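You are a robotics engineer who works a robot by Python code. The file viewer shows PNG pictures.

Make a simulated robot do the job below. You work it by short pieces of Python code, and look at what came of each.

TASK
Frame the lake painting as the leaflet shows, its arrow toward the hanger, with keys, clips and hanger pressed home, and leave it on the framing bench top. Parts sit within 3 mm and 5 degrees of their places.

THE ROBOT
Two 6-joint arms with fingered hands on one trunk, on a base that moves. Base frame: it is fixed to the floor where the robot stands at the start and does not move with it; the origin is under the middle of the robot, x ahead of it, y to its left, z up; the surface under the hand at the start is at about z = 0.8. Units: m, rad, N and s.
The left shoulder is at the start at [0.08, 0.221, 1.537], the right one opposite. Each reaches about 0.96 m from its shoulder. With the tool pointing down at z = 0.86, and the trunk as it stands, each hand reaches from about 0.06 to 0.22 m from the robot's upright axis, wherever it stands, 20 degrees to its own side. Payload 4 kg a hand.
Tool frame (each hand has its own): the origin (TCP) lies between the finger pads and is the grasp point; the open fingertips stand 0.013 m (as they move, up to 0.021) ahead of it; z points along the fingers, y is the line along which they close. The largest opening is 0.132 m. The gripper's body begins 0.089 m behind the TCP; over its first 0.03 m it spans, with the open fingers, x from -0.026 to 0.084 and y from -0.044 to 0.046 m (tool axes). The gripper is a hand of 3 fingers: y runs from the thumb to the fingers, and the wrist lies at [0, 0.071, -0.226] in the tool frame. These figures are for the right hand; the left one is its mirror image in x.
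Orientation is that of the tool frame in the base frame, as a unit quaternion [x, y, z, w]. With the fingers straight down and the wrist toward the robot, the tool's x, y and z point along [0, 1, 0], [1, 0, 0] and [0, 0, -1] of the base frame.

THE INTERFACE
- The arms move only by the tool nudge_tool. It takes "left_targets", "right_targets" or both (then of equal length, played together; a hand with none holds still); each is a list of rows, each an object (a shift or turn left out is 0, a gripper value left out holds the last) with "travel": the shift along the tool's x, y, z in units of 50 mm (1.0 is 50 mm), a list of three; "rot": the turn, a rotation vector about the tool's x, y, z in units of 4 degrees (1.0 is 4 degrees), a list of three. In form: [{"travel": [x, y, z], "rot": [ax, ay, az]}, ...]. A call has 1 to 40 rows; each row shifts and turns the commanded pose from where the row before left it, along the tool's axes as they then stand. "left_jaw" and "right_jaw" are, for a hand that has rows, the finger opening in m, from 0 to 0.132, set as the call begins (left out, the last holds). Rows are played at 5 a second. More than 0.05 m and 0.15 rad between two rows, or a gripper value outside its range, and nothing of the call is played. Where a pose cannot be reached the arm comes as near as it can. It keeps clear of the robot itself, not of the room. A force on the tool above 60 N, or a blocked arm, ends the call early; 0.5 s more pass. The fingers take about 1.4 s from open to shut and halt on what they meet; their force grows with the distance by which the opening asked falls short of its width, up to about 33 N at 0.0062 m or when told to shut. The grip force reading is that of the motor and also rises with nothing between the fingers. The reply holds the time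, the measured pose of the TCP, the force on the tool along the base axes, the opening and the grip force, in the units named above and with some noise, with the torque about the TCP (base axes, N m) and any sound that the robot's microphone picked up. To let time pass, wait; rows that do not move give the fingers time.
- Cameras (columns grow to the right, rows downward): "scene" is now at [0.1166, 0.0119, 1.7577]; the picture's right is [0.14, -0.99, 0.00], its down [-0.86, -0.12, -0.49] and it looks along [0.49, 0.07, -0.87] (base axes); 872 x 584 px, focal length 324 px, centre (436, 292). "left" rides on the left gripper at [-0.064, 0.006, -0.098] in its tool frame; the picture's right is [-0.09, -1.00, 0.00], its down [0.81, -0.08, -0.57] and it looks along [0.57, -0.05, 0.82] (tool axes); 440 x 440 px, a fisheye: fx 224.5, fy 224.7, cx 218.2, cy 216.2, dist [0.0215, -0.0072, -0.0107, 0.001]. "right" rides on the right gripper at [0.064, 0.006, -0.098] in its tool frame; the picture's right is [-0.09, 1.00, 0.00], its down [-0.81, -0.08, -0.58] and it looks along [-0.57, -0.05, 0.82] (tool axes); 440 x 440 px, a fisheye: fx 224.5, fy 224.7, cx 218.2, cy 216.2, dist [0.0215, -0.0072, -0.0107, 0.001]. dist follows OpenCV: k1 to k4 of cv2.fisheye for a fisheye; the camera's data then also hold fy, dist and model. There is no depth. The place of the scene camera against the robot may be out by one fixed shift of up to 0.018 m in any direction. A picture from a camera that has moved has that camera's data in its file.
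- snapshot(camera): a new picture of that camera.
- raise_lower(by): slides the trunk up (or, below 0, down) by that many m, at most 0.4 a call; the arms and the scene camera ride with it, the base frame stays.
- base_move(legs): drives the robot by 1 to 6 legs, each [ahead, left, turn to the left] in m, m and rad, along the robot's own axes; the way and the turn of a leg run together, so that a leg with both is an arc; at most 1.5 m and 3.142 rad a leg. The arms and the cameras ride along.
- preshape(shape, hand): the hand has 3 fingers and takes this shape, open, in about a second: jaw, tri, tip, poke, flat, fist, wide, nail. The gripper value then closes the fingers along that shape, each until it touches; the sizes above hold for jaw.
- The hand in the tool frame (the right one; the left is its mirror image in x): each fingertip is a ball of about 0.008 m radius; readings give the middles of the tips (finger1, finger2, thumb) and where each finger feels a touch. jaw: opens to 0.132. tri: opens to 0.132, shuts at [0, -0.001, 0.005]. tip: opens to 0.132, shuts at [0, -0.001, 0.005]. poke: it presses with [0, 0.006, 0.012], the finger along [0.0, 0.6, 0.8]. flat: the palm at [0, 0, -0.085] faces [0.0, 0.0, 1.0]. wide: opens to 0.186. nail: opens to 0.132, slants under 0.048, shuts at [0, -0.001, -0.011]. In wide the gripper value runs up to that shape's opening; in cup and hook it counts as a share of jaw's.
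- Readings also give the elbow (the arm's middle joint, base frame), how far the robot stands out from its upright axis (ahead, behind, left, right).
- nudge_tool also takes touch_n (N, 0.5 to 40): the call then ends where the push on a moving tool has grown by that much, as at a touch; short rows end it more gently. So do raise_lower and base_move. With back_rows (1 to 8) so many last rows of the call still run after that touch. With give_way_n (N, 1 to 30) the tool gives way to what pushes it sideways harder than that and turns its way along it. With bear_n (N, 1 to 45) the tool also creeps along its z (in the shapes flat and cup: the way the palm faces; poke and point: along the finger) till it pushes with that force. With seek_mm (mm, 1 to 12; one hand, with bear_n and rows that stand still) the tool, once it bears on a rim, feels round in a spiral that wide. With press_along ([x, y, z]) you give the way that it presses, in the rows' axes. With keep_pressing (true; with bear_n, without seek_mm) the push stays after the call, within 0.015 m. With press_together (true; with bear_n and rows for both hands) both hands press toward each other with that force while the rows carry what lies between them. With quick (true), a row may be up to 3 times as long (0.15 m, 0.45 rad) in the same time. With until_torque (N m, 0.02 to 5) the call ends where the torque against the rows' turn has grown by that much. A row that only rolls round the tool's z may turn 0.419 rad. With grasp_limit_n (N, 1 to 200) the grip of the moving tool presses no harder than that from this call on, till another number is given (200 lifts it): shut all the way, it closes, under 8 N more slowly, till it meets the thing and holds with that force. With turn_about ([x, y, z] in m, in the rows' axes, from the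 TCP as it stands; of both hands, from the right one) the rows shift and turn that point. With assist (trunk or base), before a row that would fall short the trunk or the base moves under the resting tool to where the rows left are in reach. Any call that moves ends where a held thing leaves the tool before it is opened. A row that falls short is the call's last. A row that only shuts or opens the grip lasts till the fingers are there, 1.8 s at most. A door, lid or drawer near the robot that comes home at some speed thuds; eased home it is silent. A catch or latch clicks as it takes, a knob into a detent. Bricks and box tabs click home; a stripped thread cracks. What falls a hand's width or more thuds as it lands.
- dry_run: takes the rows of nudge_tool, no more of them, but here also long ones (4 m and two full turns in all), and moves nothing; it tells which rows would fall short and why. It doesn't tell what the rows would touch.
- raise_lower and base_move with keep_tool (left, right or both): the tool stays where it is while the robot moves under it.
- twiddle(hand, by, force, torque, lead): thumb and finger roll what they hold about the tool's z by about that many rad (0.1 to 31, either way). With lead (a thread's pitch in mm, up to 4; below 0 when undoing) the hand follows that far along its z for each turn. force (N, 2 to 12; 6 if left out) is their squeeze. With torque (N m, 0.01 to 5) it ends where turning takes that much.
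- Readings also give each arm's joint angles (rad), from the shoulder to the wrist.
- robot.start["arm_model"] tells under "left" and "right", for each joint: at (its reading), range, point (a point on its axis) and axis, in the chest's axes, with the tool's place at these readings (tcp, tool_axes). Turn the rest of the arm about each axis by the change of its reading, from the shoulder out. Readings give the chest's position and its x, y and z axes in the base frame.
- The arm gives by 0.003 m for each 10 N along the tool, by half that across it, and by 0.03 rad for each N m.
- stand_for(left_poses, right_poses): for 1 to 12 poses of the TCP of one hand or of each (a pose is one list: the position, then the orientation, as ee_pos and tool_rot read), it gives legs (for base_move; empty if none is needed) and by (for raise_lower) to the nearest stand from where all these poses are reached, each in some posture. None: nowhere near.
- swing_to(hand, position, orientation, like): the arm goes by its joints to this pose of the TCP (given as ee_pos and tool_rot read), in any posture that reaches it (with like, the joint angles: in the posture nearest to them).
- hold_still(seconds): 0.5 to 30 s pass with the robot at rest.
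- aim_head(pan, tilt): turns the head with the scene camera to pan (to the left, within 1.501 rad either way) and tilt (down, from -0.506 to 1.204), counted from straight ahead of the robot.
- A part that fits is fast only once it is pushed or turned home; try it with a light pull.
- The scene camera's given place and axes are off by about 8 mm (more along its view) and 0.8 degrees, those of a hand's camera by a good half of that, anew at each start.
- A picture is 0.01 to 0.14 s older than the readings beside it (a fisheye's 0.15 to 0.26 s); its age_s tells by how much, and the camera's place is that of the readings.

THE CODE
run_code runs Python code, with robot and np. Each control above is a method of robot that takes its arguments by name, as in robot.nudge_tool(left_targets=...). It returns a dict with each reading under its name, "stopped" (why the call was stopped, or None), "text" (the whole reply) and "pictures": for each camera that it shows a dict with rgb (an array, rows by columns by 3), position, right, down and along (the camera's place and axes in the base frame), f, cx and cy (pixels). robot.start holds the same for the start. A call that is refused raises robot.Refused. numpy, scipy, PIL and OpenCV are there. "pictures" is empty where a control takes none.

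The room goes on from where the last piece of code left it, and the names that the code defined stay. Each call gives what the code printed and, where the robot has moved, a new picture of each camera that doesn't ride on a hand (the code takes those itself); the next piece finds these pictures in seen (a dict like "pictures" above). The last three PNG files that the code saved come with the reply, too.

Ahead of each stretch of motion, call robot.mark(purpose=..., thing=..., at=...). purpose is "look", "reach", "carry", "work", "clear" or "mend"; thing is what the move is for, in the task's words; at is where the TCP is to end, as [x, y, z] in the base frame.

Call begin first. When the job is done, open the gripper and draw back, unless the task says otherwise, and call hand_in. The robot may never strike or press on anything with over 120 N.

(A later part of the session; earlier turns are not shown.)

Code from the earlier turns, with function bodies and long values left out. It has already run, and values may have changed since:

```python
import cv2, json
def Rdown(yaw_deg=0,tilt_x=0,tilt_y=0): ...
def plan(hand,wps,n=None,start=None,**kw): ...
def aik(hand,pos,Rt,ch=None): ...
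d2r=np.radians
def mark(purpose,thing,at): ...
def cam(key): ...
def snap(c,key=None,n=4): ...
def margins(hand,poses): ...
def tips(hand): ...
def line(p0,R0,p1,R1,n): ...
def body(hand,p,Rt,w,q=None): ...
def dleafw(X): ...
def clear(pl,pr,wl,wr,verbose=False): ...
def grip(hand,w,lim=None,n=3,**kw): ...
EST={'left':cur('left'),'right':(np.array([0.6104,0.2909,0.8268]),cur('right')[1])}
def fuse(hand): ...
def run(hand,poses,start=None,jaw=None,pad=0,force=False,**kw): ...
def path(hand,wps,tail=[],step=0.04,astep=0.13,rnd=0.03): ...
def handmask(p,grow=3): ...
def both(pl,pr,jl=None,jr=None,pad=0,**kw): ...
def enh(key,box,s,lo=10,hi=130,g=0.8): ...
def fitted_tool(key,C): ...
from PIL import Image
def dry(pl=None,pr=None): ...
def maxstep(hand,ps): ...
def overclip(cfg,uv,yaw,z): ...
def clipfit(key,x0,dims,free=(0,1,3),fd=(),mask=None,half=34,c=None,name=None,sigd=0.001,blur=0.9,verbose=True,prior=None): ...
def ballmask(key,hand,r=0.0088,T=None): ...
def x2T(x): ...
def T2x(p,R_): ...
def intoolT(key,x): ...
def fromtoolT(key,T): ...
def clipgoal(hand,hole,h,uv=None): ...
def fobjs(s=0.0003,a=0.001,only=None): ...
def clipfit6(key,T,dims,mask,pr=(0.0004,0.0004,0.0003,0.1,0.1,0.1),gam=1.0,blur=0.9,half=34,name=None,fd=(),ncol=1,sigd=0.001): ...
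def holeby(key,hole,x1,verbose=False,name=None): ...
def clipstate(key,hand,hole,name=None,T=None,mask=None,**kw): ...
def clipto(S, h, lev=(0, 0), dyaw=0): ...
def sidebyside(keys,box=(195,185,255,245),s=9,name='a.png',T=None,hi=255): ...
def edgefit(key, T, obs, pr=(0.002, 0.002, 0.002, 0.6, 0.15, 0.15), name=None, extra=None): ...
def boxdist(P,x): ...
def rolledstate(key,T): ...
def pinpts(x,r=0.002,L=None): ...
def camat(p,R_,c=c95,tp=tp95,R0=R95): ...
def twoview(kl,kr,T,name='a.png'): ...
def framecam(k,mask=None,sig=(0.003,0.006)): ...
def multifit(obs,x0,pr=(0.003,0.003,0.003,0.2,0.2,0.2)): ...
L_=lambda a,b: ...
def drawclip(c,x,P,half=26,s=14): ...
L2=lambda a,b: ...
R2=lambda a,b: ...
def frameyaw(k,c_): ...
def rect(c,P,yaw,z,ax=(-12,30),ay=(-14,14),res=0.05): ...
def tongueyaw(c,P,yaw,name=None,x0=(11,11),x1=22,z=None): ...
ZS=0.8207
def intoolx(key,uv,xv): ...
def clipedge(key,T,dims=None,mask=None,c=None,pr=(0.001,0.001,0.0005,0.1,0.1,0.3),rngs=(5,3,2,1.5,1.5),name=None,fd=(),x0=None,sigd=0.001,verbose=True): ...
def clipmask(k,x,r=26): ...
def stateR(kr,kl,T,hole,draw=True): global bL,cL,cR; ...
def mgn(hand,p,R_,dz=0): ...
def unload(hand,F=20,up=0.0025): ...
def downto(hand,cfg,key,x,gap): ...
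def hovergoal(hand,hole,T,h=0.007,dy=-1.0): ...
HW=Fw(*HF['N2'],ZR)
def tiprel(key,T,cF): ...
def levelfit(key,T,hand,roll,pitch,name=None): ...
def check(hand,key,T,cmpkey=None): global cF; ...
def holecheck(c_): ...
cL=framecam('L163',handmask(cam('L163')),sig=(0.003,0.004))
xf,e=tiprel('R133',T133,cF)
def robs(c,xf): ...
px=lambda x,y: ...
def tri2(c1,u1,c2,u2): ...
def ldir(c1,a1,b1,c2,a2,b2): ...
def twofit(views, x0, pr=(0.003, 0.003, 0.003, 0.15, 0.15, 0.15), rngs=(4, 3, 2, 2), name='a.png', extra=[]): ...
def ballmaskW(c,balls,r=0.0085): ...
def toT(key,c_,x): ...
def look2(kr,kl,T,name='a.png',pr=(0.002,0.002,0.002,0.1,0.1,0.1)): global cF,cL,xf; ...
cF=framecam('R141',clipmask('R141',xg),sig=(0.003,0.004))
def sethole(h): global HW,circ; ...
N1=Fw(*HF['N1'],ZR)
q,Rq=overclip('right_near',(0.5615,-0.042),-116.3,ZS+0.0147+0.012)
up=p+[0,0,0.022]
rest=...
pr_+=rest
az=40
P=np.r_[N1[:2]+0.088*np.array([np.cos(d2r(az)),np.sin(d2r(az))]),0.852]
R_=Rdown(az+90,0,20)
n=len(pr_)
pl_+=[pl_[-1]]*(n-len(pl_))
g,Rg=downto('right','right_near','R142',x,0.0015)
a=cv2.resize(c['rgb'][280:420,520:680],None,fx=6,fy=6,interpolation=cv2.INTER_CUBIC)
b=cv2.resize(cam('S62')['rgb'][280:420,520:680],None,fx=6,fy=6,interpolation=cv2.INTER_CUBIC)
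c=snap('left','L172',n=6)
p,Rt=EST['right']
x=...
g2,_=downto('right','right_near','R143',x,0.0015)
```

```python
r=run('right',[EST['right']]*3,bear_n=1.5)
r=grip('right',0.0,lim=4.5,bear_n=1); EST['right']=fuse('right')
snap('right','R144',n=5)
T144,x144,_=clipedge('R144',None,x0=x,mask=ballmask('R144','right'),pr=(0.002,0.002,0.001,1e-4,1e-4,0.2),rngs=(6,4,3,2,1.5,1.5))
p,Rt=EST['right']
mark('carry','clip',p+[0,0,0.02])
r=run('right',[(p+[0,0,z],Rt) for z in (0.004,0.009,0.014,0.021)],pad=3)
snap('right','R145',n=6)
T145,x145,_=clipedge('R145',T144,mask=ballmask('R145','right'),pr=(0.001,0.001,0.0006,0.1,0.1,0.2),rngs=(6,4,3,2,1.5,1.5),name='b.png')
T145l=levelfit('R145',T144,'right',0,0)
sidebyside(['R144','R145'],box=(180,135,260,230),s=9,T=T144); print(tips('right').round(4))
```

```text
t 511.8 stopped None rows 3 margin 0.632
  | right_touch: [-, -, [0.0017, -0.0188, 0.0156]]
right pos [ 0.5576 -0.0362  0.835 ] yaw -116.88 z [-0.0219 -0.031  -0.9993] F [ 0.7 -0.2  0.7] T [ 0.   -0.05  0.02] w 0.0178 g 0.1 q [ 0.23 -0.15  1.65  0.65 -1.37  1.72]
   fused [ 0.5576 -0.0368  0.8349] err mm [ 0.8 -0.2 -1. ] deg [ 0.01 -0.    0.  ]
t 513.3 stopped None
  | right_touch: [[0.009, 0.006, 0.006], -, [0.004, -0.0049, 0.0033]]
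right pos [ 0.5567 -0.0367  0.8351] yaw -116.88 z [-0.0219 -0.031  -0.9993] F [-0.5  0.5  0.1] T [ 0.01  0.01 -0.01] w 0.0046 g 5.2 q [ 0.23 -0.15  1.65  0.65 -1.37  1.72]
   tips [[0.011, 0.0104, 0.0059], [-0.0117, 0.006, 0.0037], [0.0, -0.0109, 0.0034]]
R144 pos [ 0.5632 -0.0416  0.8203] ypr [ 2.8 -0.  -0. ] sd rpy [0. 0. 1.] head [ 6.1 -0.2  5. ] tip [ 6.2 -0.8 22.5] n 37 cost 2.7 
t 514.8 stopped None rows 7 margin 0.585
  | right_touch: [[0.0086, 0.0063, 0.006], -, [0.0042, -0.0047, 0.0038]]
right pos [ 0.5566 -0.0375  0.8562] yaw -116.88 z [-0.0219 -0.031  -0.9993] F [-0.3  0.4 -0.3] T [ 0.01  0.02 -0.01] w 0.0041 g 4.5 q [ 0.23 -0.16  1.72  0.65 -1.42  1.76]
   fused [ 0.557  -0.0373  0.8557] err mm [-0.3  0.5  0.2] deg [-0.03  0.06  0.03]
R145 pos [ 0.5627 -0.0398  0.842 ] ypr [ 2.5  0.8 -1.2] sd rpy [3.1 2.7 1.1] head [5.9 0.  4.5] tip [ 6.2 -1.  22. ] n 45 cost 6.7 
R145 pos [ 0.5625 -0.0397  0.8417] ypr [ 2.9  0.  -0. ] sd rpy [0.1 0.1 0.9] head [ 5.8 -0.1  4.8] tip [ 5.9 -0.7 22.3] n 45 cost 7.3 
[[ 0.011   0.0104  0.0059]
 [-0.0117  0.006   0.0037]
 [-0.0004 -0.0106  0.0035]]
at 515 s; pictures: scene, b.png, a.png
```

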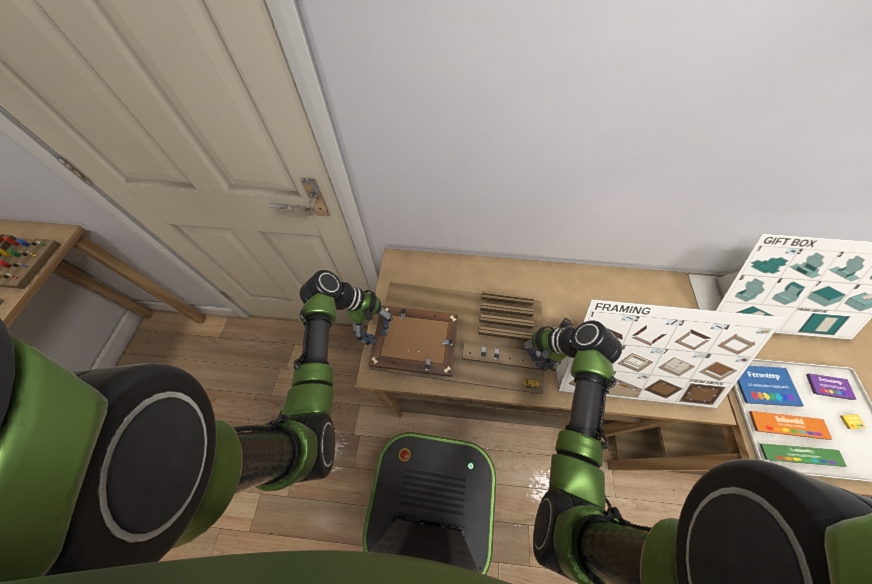

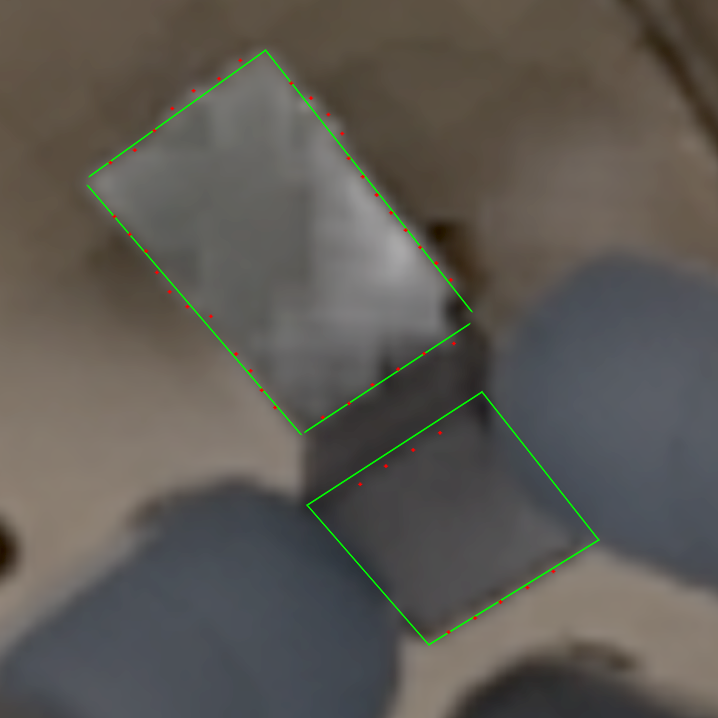

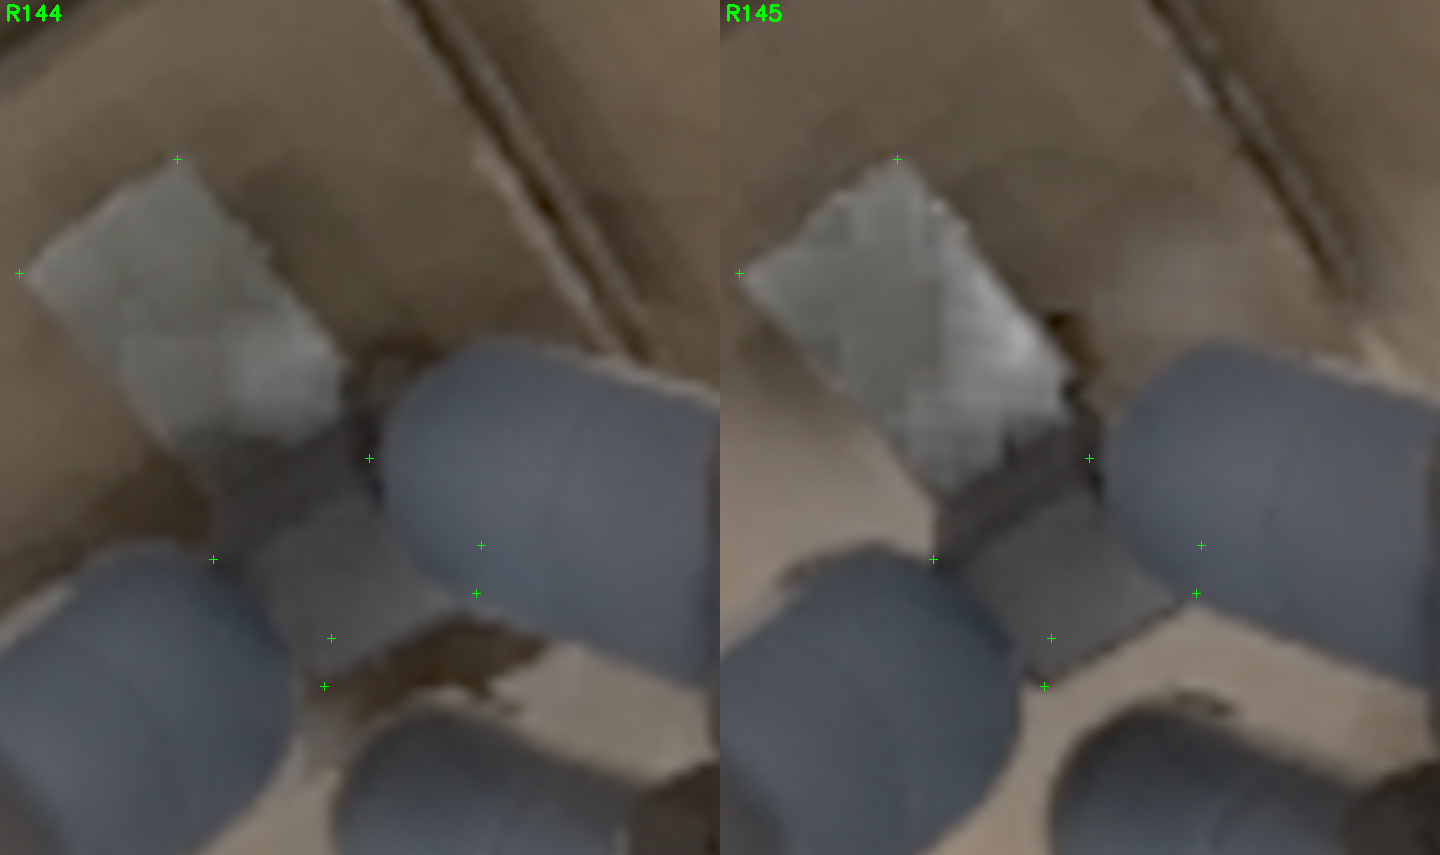

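```python
sethole('N1')
TN1=T145l
g,Rg,yaw=hovergoal('right','N1',TN1,h=0.006,dy=-0.5); print(g,yaw,mgn('right',g,Rg))
p,Rt=EST['right']
ps=path('right',[(p+[-0.003,0.02,0.01],Rt),(np.r_[g[:2]+[0.002,-0.03],0.866],Rg),(g,Rg)],step=0.035,rnd=0.02)
print(len(ps),margins('right',ps)); clear([EST['left']]*len(ps),ps,0.02,0.004)
print(dry(pr=ps))
```

```text
[0.4929 0.3638 0.8522] -119.21112581078198 0.04
12 (0.042, 0.12)
clear: arms 0.028 sheetsL 0.235 sheetsR 0.008 leaflet 0.040 lowL 0.834 lowR 0.839
every row is in reach
at 515 s; pictures: scene
```

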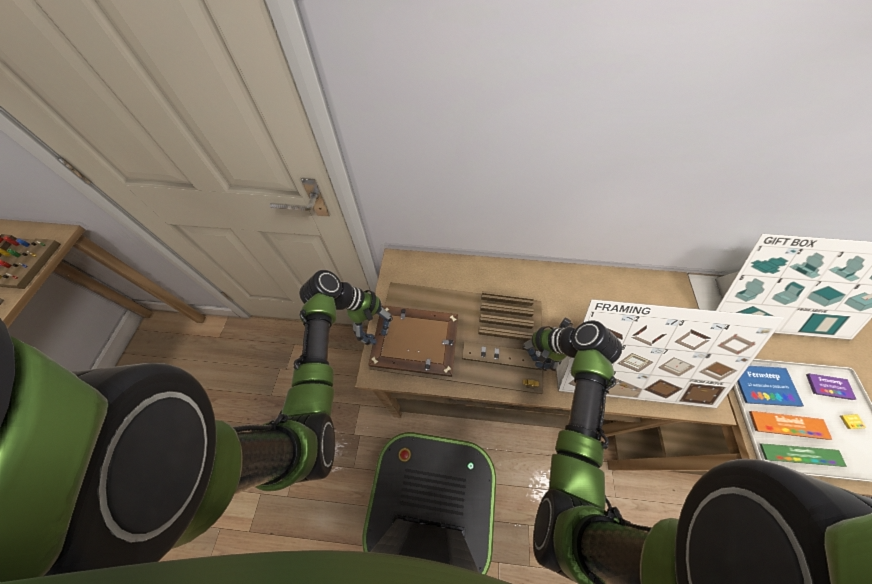

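```python
for y in (-116,-118,-119.2,-121):
    for z in (0.852,0.836):
        q,R_=overclip('right_near',HW[:2],y,z); o=aik('right',q,R_); print(y,z,[(round(m,3),np.round(qq,2).tolist()) for m,qq in o[:1]])
am=robot.start['arm_model']['right']; print(am.keys() if isinstance(am,dict) else type(am))
try: print([j['range'] for j in am['joints']])
except Exception as e: print(am)
```

```text
-116 0.852 [(np.float64(-0.116), [-0.92, 0.09, 0.0, 1.44, -2.98, 0.88, -0.26])]
-116 0.836 [(np.float64(-0.109), [-0.92, 0.1, 0.0, 1.38, -2.97, 0.84, -0.28])]
-118 0.852 [(np.float64(-0.147), [-0.92, 0.09, 0.0, 1.44, -3.01, 0.88, -0.21])]
-118 0.836 [(np.float64(-0.141), [-0.92, 0.1, 0.0, 1.38, -3.0, 0.83, -0.22])]
-119.2 0.852 [(np.float64(-0.166), [-0.92, 0.09, 0.0, 1.44, -3.03, 0.88, -0.18])]
-119.2 0.836 [(np.float64(-0.161), [-0.92, 0.1, 0.0, 1.38, -3.02, 0.83, -0.19])]
-121 0.852 [(np.float64(-0.195), [-0.93, 0.09, 0.0, 1.44, -3.06, 0.87, -0.14])]
-121 0.836 [(np.float64(-0.191), [-0.93, 0.1, 0.0, 1.38, -3.05, 0.82, -0.14])]
dict_keys(['at', 'range', 'point', 'axis', 'slides', 'tcp', 'tool_axes'])
{'at': [-0.26896, 1.05104, 0.0, 0.29304, 0.18954, -2.01498, 0.29077], 'range': [[-1.8675, 1.8675], [-1.15192, 2.16421], [0.0, 0.0], [0.03491, 2.56563], [-2.86234, 2.86234], [-2.00713, 2.00713], [-3.00197, 3.00197]], 'point': [[0.0735, -0.2217, 0.1039], [0.0739, -0.2216, 0.0003], [0.1683, -0.1957, -0.0552], [0.4065, -0.1301, -0.1516], [0.5013, -0.104, -0.2128], [0.72, -0.0437, -0.2642], [0.6753, -0.0437, -0.3181]], 'axis': [[0.0039, 0.0005, -1.0], [0.2657, -0.9641, 0.0005], [0.0, 0.0, 0.0], [0.2657, -0.9641, 0.0005], [0.9403, 0.259, -0.221], [0.2208, -0.958, -0.1832], [-0.638, 0.0002, -0.77]], 'slides': [False, False, False, False, False, False, False], 'tcp': [0.6507, -0.0437, -0.4902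], 'tool_axes': [[-0.0001, 1.0, 0.0003], [1.0, 0.0001, 0.0062], [0.0062, 0.0003, -1.0]]}
at 515 s; pictures: none, as the robot has not moved
```

```python
g,Rg,yaw=hovergoal('right','N1',TN1,h=0.005,dy=0.2)
ps=path('right',[(p+[-0.003,0.02,0.01],Rt),(np.r_[g[:2]+[0.002,-0.03],0.866],Rg),(g+[0,0,0.004],Rg)],step=0.035,rnd=0.02)+[(g,Rg)]
mark('carry','clip',g)
r=run('right',ps,pad=4)
def look2(kr,kl,T,name='a.png',pr=(0.0007,0.0007,0.0007,0.05,0.04,0.04),hand='right',kinds=('tip','side','hfb')):
    # kr: picture of the holding hand, kl: of the watching hand
    global cF,cL,xf
    oth='left' if hand=='right' else 'right'
    snap(hand,kr,n=6); snap(oth,kl,n=10)
    cF=framecam(kr,clipmask(kr,fromtoolT(kr,T)),sig=(0.003,0.004)); xf,e=tiprel(kr,T,cF)
    tpf,Rtf=fitted_tool(kr,{kr:cF}); print('tcp rel',((tpf-HW)*1e3).round(1),'cam d',((cF['position']-cam(kr)['position'])*1e3).round(1)); balls=[tpf+Rtf@t for t in tips(hand)]
    cL=framecam(kl,handmask(cam(kl))|ballmaskW(cam(kl),balls,0.016),sig=(0.003,0.004))
    V=[(cF,ballmask(kr,hand),0.4,12,38,kinds),(cL,ballmaskW(cL,[balls[2],balls[0]]),0.6,19,24,('tip','side'))]
    x=twofit(V,xf,pr=pr,name=name); return x,toT(kr,cF,x)
x1,T146=look2('R146','L173',TN1)
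holecheck(cF)
sidebyside(['R145','R146'],box=(180,135,260,230),s=9,T=TN1,name='c.png')
Image.fromarray(cv2.resize(cam('R146')['rgb'],None,fx=2,fy=2,interpolation=cv2.INTER_CUBIC)).save('b.png')
```

```text
t 518.3 stopped None rows 17 margin 0.059
  | right_touch: [[0.0088, 0.0052, 0.0055], -, [0.0039, -0.0046, 0.004]]
right pos [0.4916 0.3659 0.8486] yaw -118.40 z [-0.012  -0.0381 -0.9992] F [0.  0.4 0.4] T [-0.02  0.   -0.01] w 0.0041 g 4.4 q [-0.94  0.08  1.44  0.1  -0.88  2.96]
   fused [0.4912 0.3659 0.8486] err mm [-1.6  2.2 -2.6] deg [-0.45 -0.18  0.05]
origin [-3.4  2.8 10.4] tip [-3.3  2.8  1.4] [ 1.6 -0.3 -0.3]
tcp rel [-8.5  5.7 23.8] cam d [-0.8  0.6 -1.3]
origin [-2.7  2.7 11.5] tip [-2.3  2.5  2.5] [ 0.6 -1.3 -2.6] sd [0.2 0.2 0.4] [0.9 1.5 1.2] cost 8.4 [33, 31]
['H1 [-0.3  0.9]', 'H2 [-0.6  1.3]']
at 518 s; pictures: scene, a.png, c.png, b.png
```

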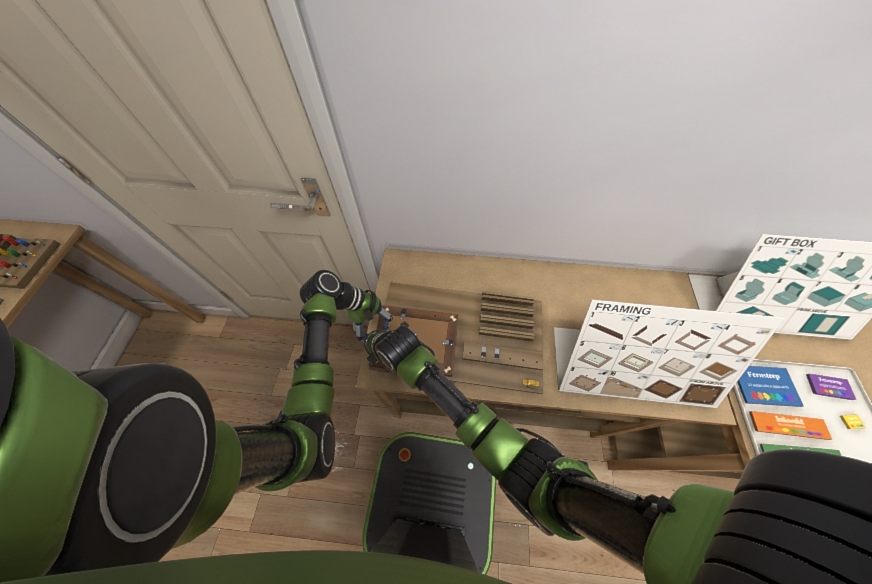

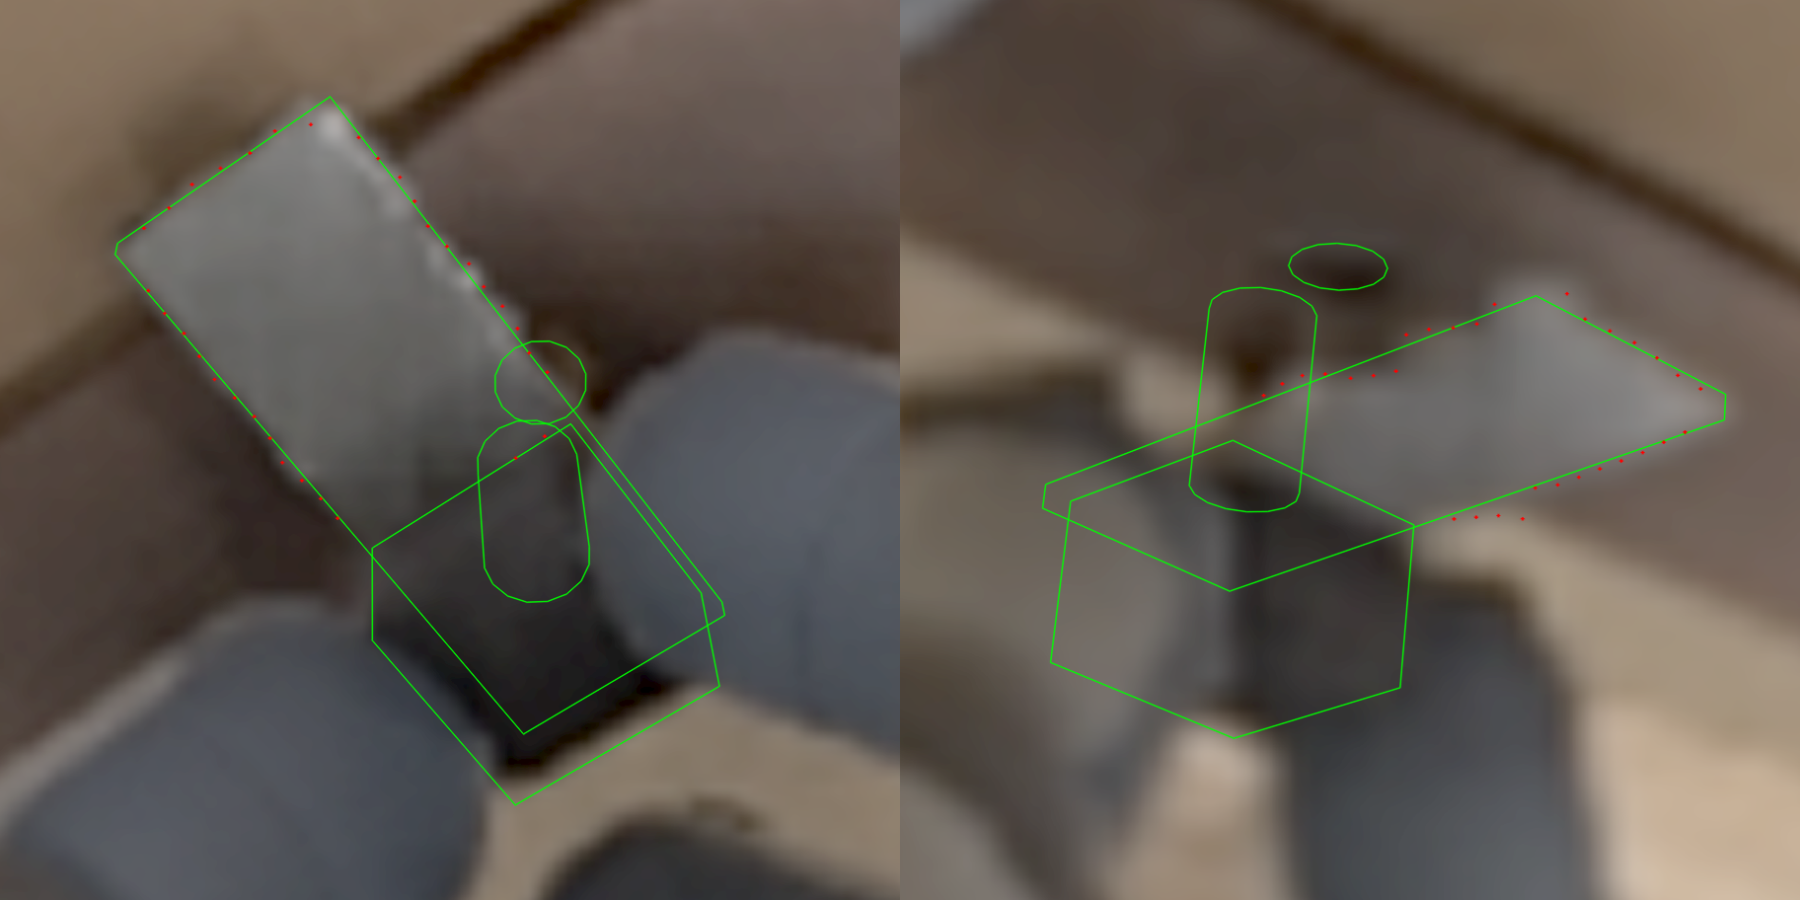

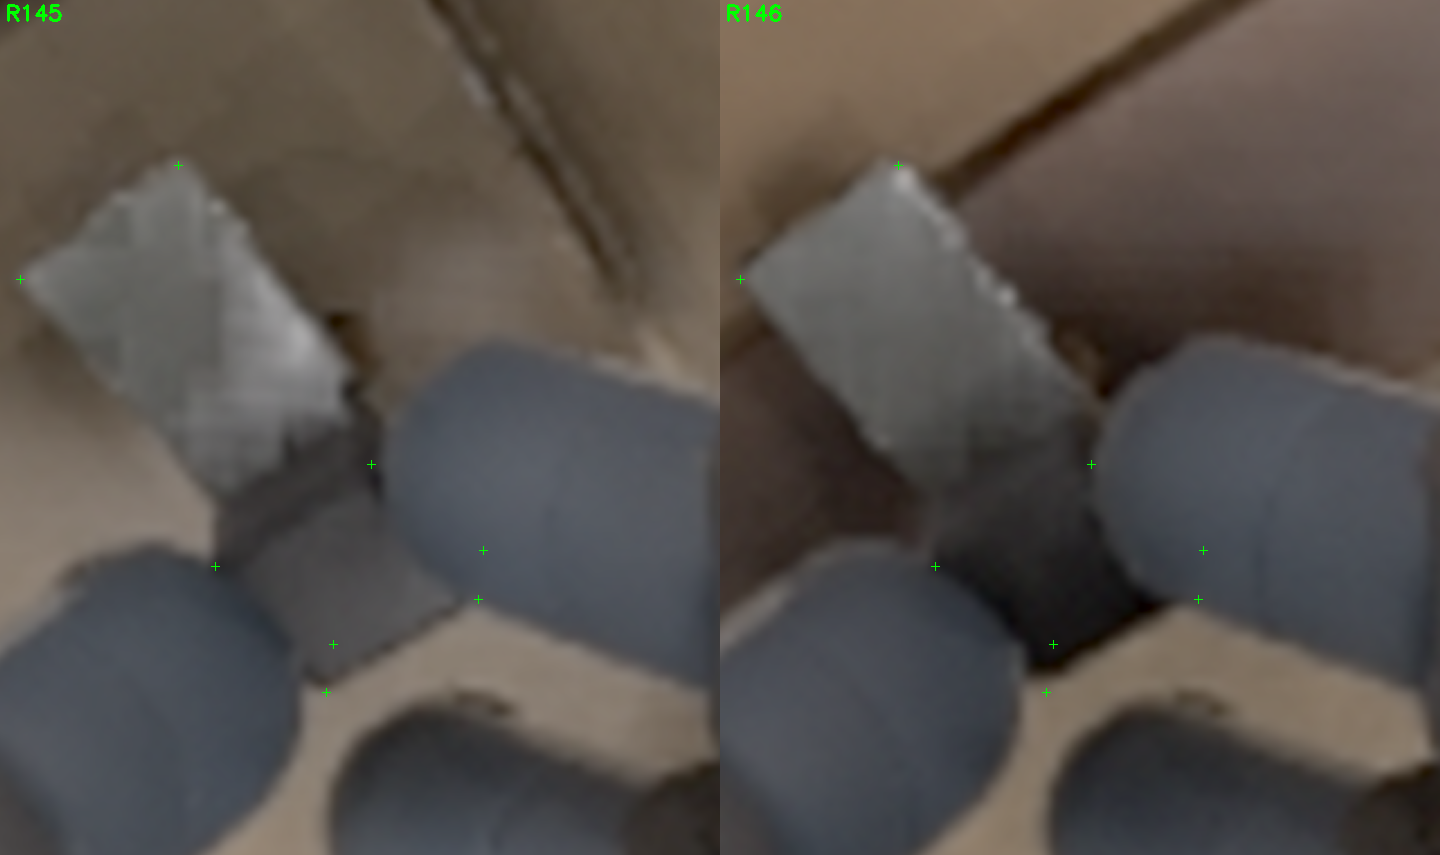

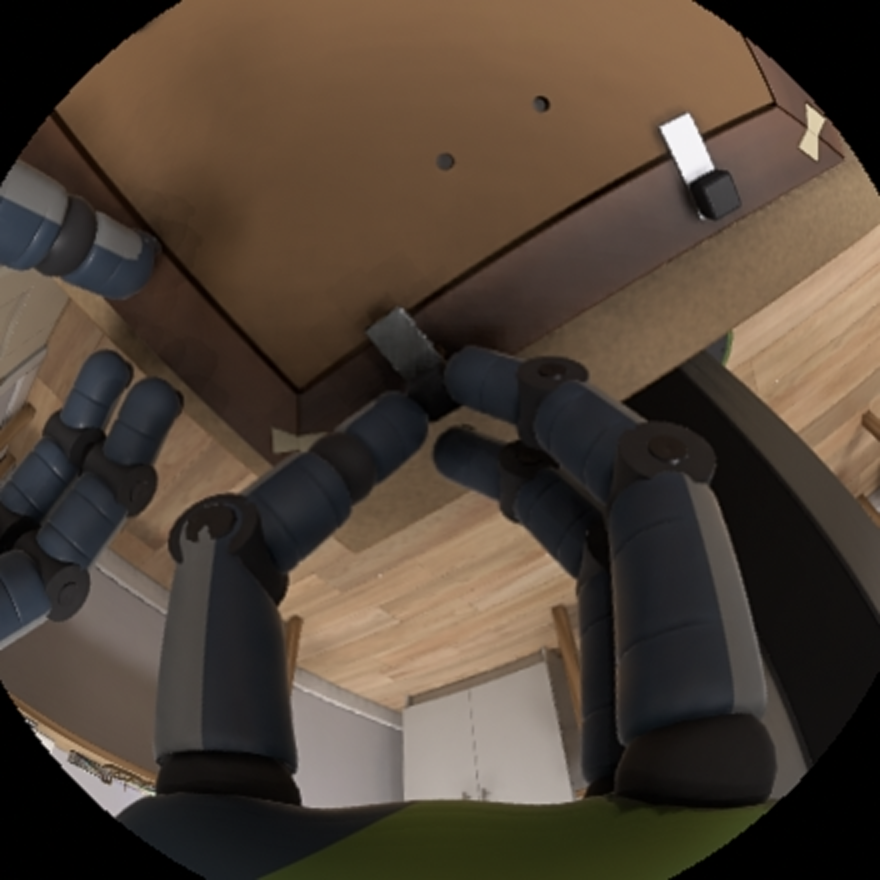

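```python
p,Rt=EST['right']
g=p+[0.0025,-0.0026,0]
mark('carry','clip',g)
r=run('right',[(p+(g-p)*0.6,Rt),(g,Rt)],pad=4)
x1,T147=look2('R147','L174',TN1)
holecheck(cF)
Image.fromarray(np.hstack([enh(k,(200,226,232,254),28,8,90,0.8) for k in ('L172','L174')])).save('b.png')
```

```text
t 519.6 stopped None rows 6 margin 0.057
  | right_touch: [[0.0088, 0.0056, 0.0061], -, [0.004, -0.0054, 0.004]]
right pos [0.4949 0.3628 0.8497] yaw -118.40 z [-0.012  -0.0381 -0.9992] F [ 0.1 -0.1 -0.4] T [-0.01  0.01  0.04] w 0.0041 g 4.6 q [-0.93  0.08  1.44  0.11 -0.88  2.95]
   fused [0.4941 0.3622 0.8493] err mm [-0.1 -0.5 -0.1] deg [ 0.02 -0.01  0.06]
origin [-0.   0.5 10. ] tip [0.  0.4 1. ] [ 1.5 -0.3 -0.4]
tcp rel [-5.1  3.4 23.3] cam d [-0.2  2.5 -2. ]
origin [ 0.7  0.2 11.2] tip [1.  0.1 2.2] [ 1.  -0.8 -1.9] sd [0.2 0.2 0.4] [0.9 1.6 1.3] cost 9.1 [32, 30]
['H1 [-0.3  0.7]', 'H2 [-0.5  1.2]']
at 520 s; pictures: scene, a.png, b.png
```

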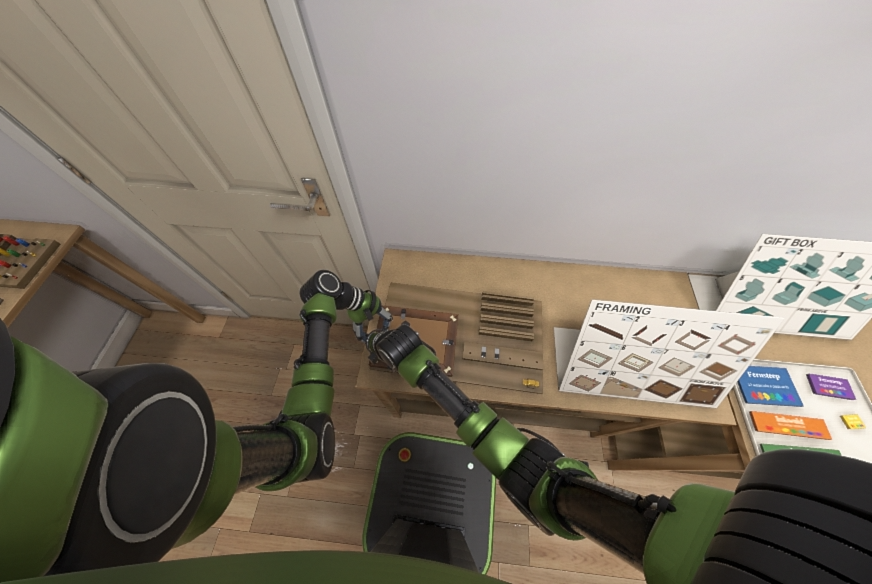

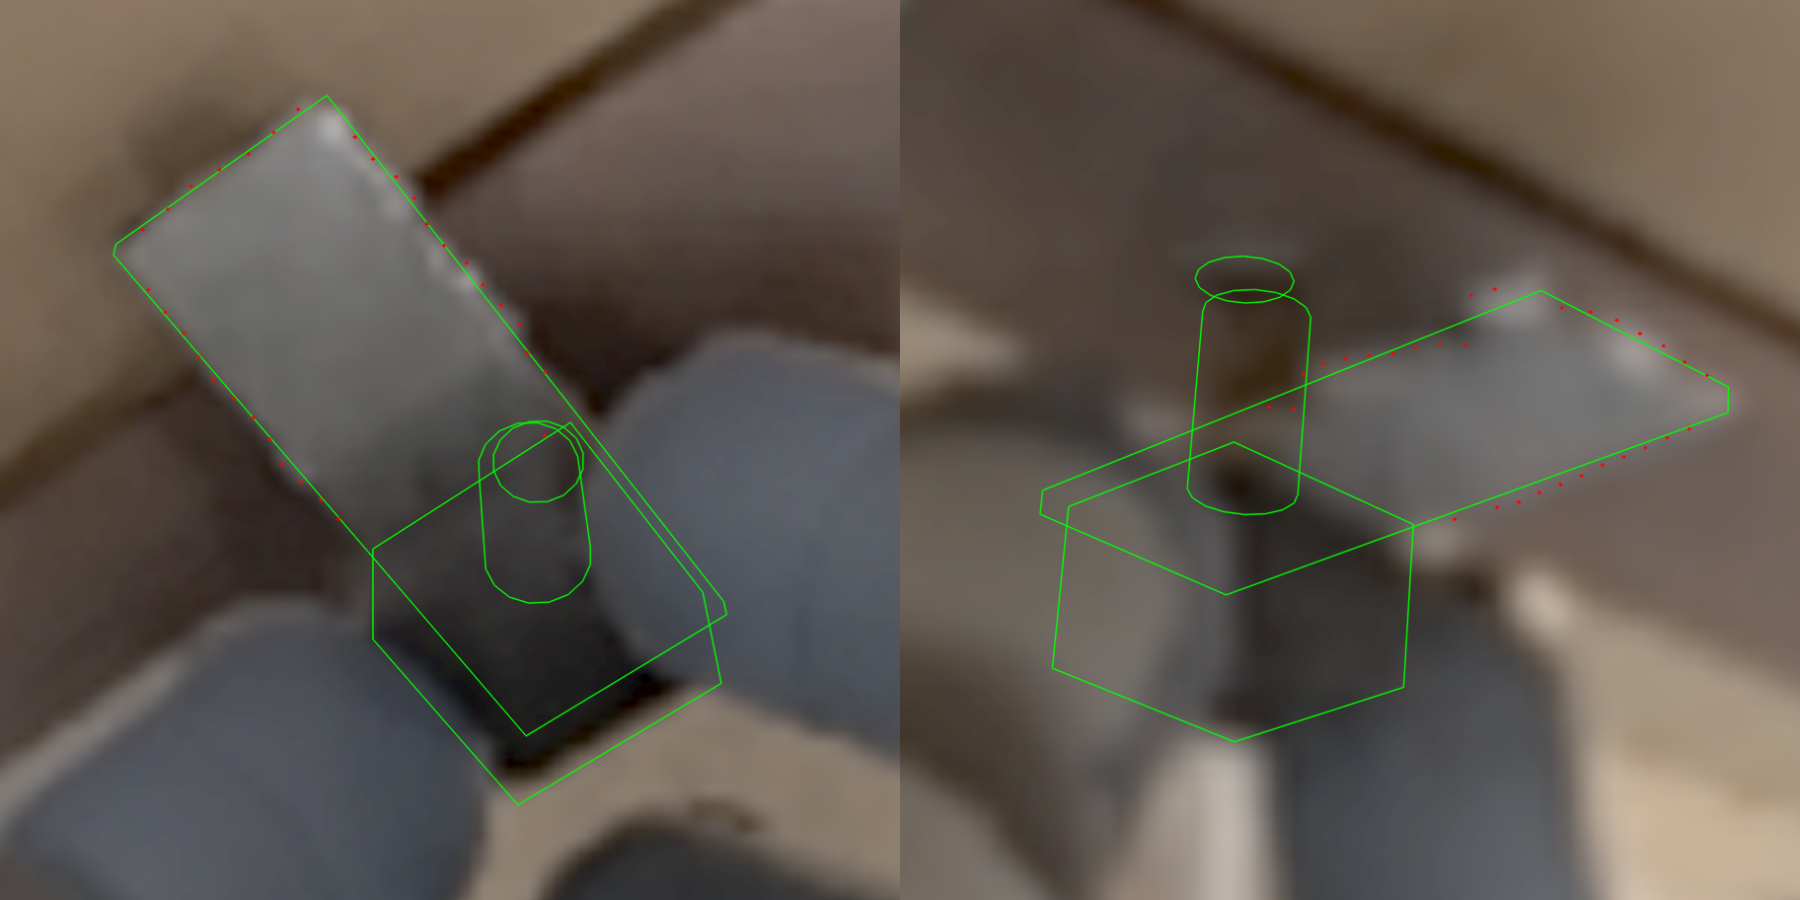

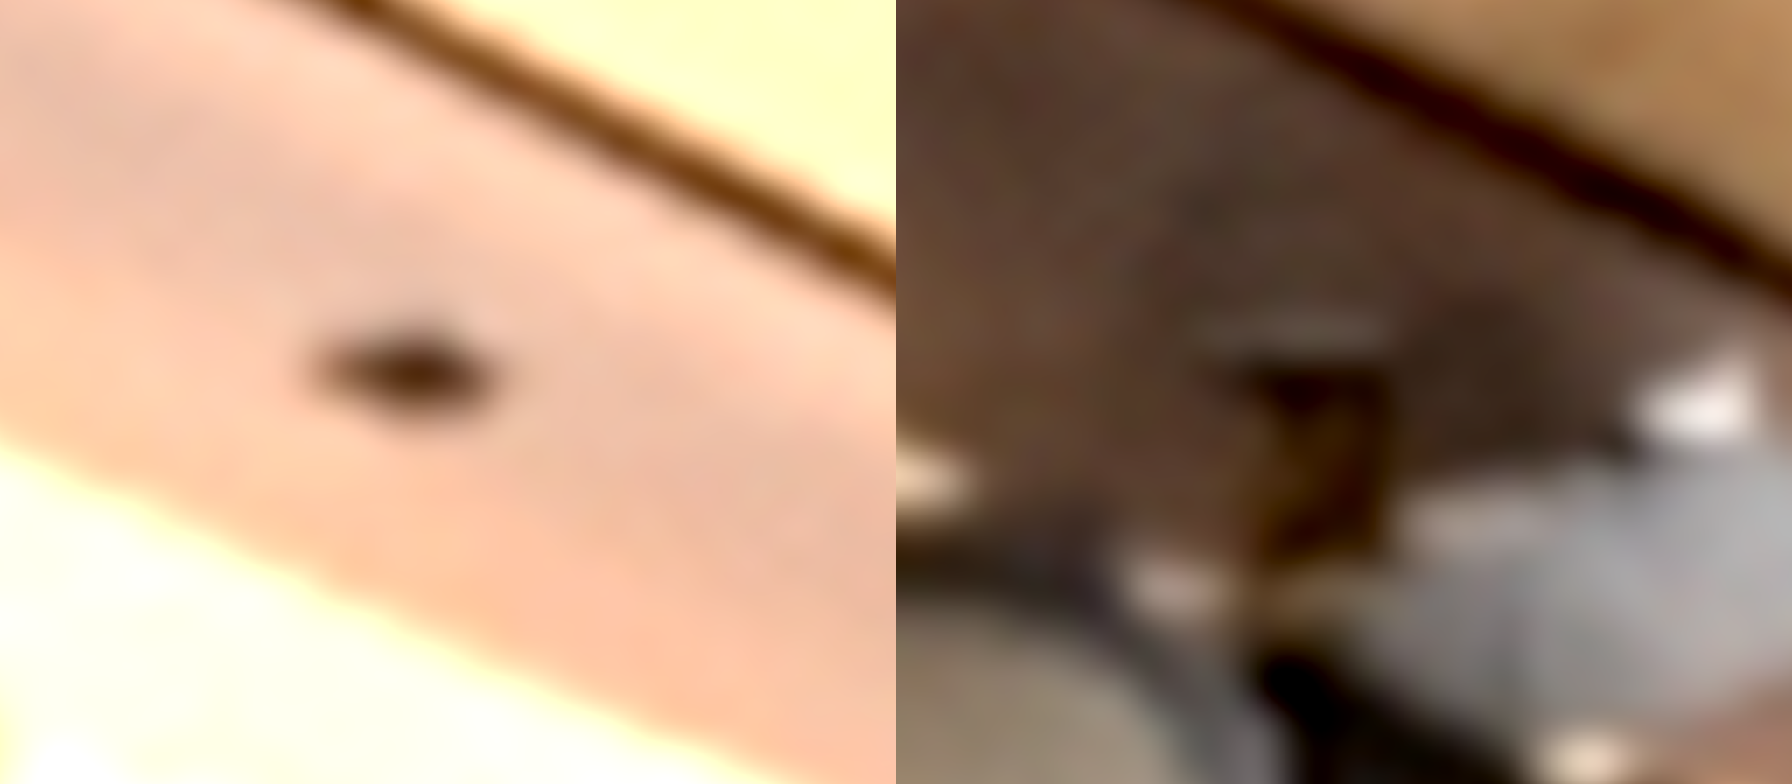

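```python
p,Rt=EST['right']; d=np.array([-0.0005,0.0001,0])
g=p+d+[0,0,-0.0037]
mark('carry','clip',g)
r=run('right',[(p+d+[0,0,-z],Rt) for z in (0.0002,0.0005,0.0013,0.0021,0.0029,0.0037)],pad=3,touch_n=3)
x1,T148=look2('R148','L175',TN1)
sidebyside(['R147','R148'],box=(180,135,260,230),s=9,T=TN1,name='c.png'); print(tips('right').round(4))
```

```text
t 521.6 stopped None rows 9 margin 0.061
  | right_touch: [[0.009, 0.0063, 0.0054], -, [0.004, -0.0047, 0.0039]]
right pos [0.4921 0.3631 0.8461] yaw -118.40 z [-0.012  -0.0381 -0.9992] F [-0.1  0.3  0.2] T [-0.02  0.01  0.02] w 0.0041 g 4.7 q [-0.93  0.08  1.44  0.11 -0.87  2.95]
   fused [0.4932 0.3622 0.8458] err mm [-0.5 -0.6  0.1] deg [ 0.02 -0.01 -0.09]
origin [-1.1 -0.   7. ] tip [-1. -0. -2.] [ 1.5 -0.2 -0.4]
tcp rel [-6.2  2.9 20.3] cam d [-2.1  2.3 -1.6]
origin [-0.4 -0.4  8.2] tip [-0.1 -0.5 -0.8] [ 1.4 -0.8 -1.7] sd [0.2 0.2 0.4] [0.9 1.6 1.3] cost 8.9 [34, 30]
[[ 0.011   0.0104  0.0059]
 [-0.0117  0.006   0.0037]
 [-0.0002 -0.0112  0.0039]]
at 522 s; pictures: scene, a.png, c.png
```

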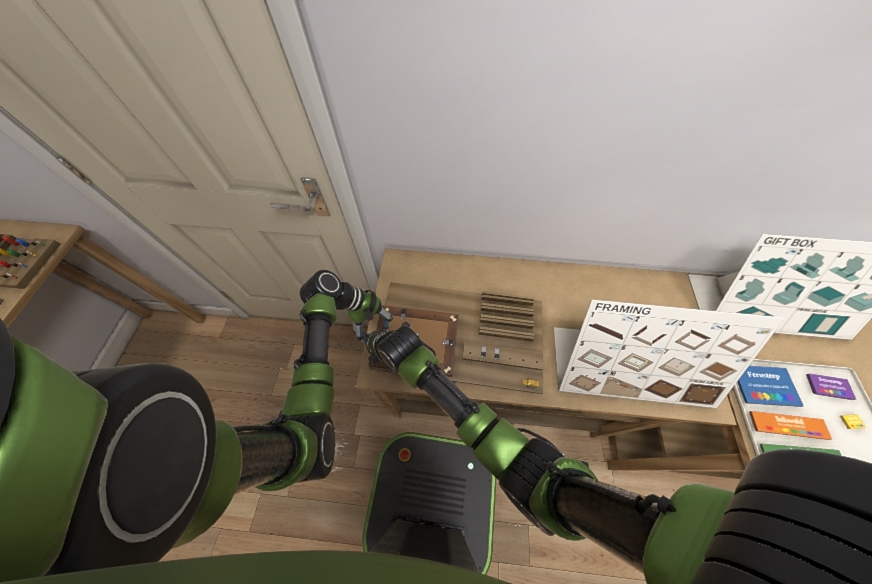

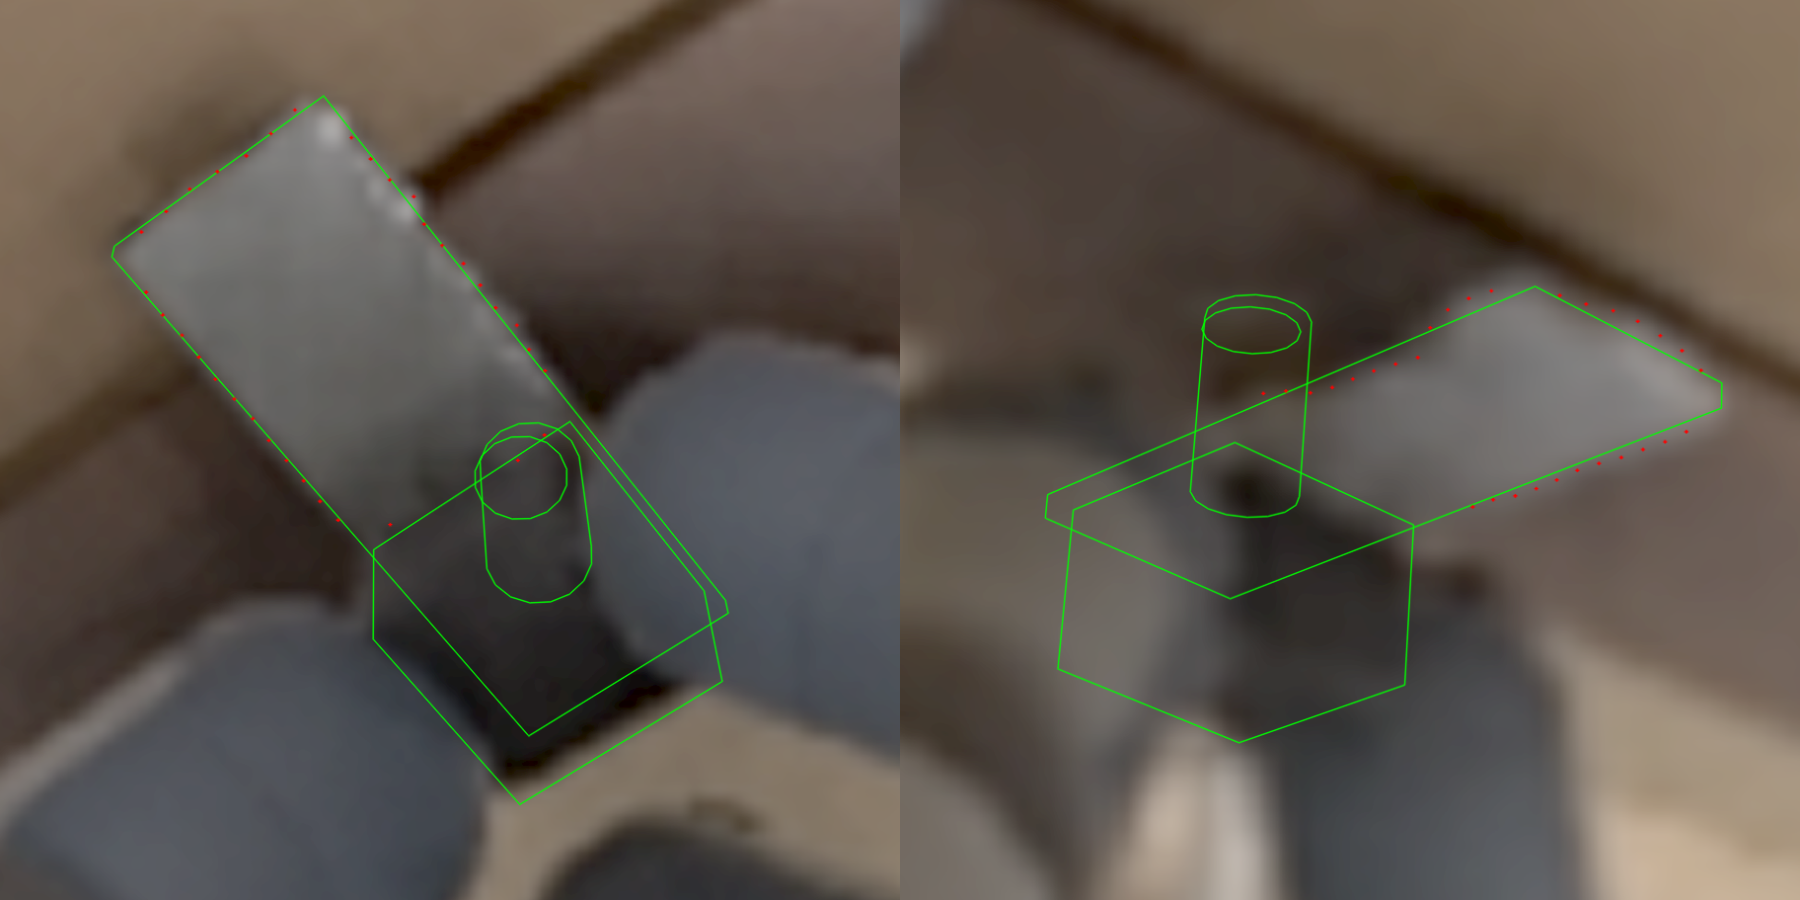

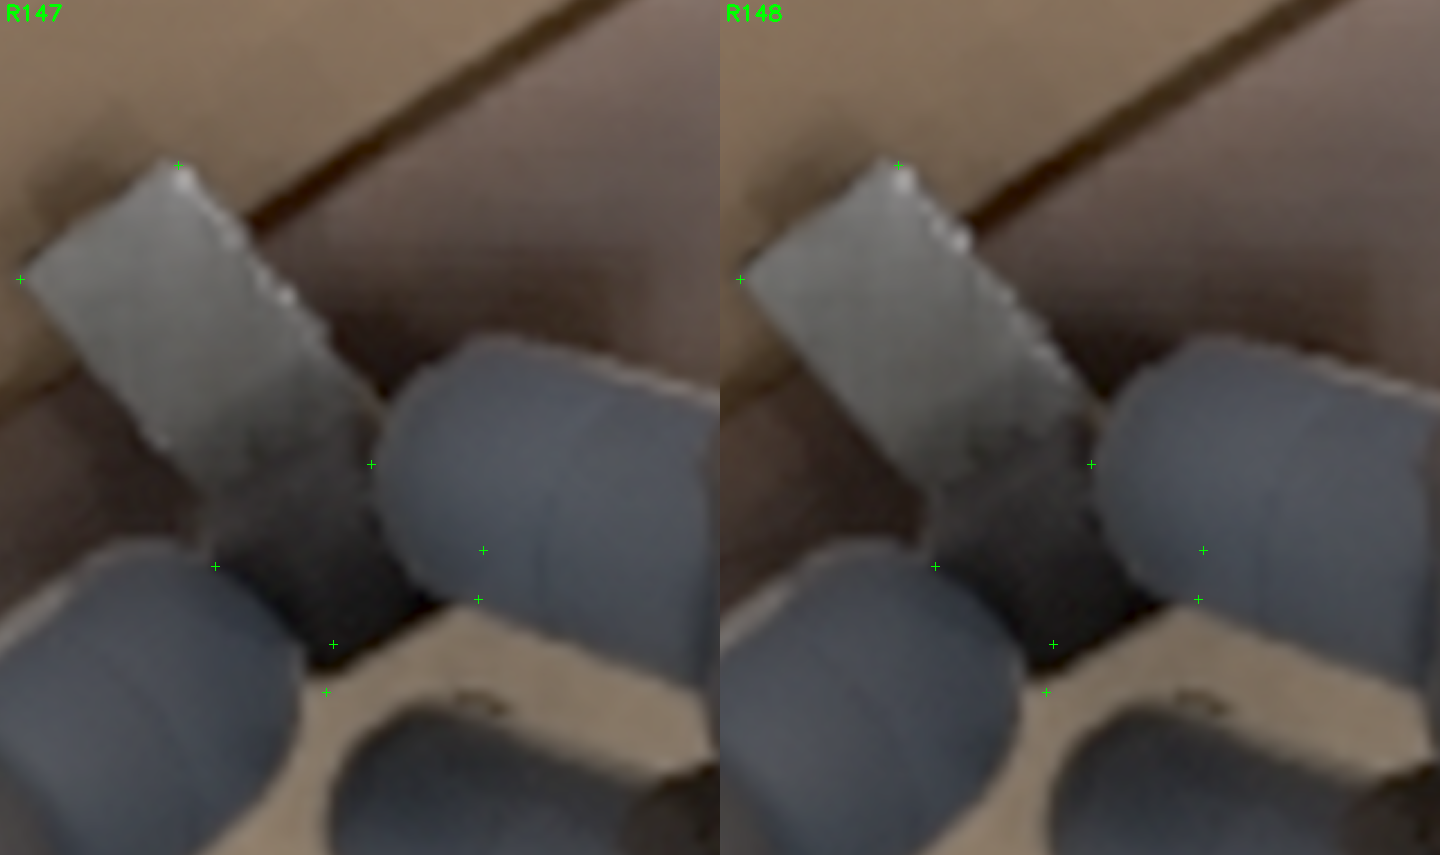

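```python
p,Rt=EST['right']; d=np.array([0.0004,0.0003,0])
g=p+d+[0,0,-0.0048]
mark('carry','clip',g)
r=run('right',[(p+d*min(1,z/0.002)+[0,0,-z],Rt) for z in (0.0008,0.0016,0.0026,0.0037,0.0048)],pad=2,touch_n=3)
x1,T149=look2('R149','L176',TN1)
sidebyside(['R148','R149'],box=(180,135,260,230),s=9,T=TN1,name='c.png'); print(tips('right').round(4))
```

```text
t 523.3 stopped None rows 7 margin 0.062
  | right_touch: [[0.0082, 0.0055, 0.0058], -, [0.0042, -0.0048, 0.0034]]
right pos [0.494  0.3637 0.841 ] yaw -118.40 z [-0.012  -0.0381 -0.9992] F [ 0.5 -0.4 -0.5] T [-0.06  0.01  0.01] w 0.0041 g 4.1 q [-0.93  0.09  1.42  0.11 -0.85  2.95]
   fused [0.4938 0.3635 0.8416] err mm [-0.3  0.5  0.7] deg [-0.01 -0.01  0.06]
origin [-0.5  0.6  2. ] tip [-0.4  0.6 -7. ] [ 1.6 -0.2 -0.4]
tcp rel [-5.6  3.5 15.3] cam d [-0.9  0.9 -3.3]
origin [-0.   0.3  3.1] tip [ 0.2  0.2 -5.9] [ 1.  -0.9 -1.6] sd [0.2 0.2 0.4] [0.9 1.6 1.3] cost 9.1 [32, 31]
[[ 0.011   0.0104  0.0059]
 [-0.0117  0.006   0.0037]
 [-0.0002 -0.0112  0.0039]]
at 523 s; pictures: scene, a.png, c.png
```

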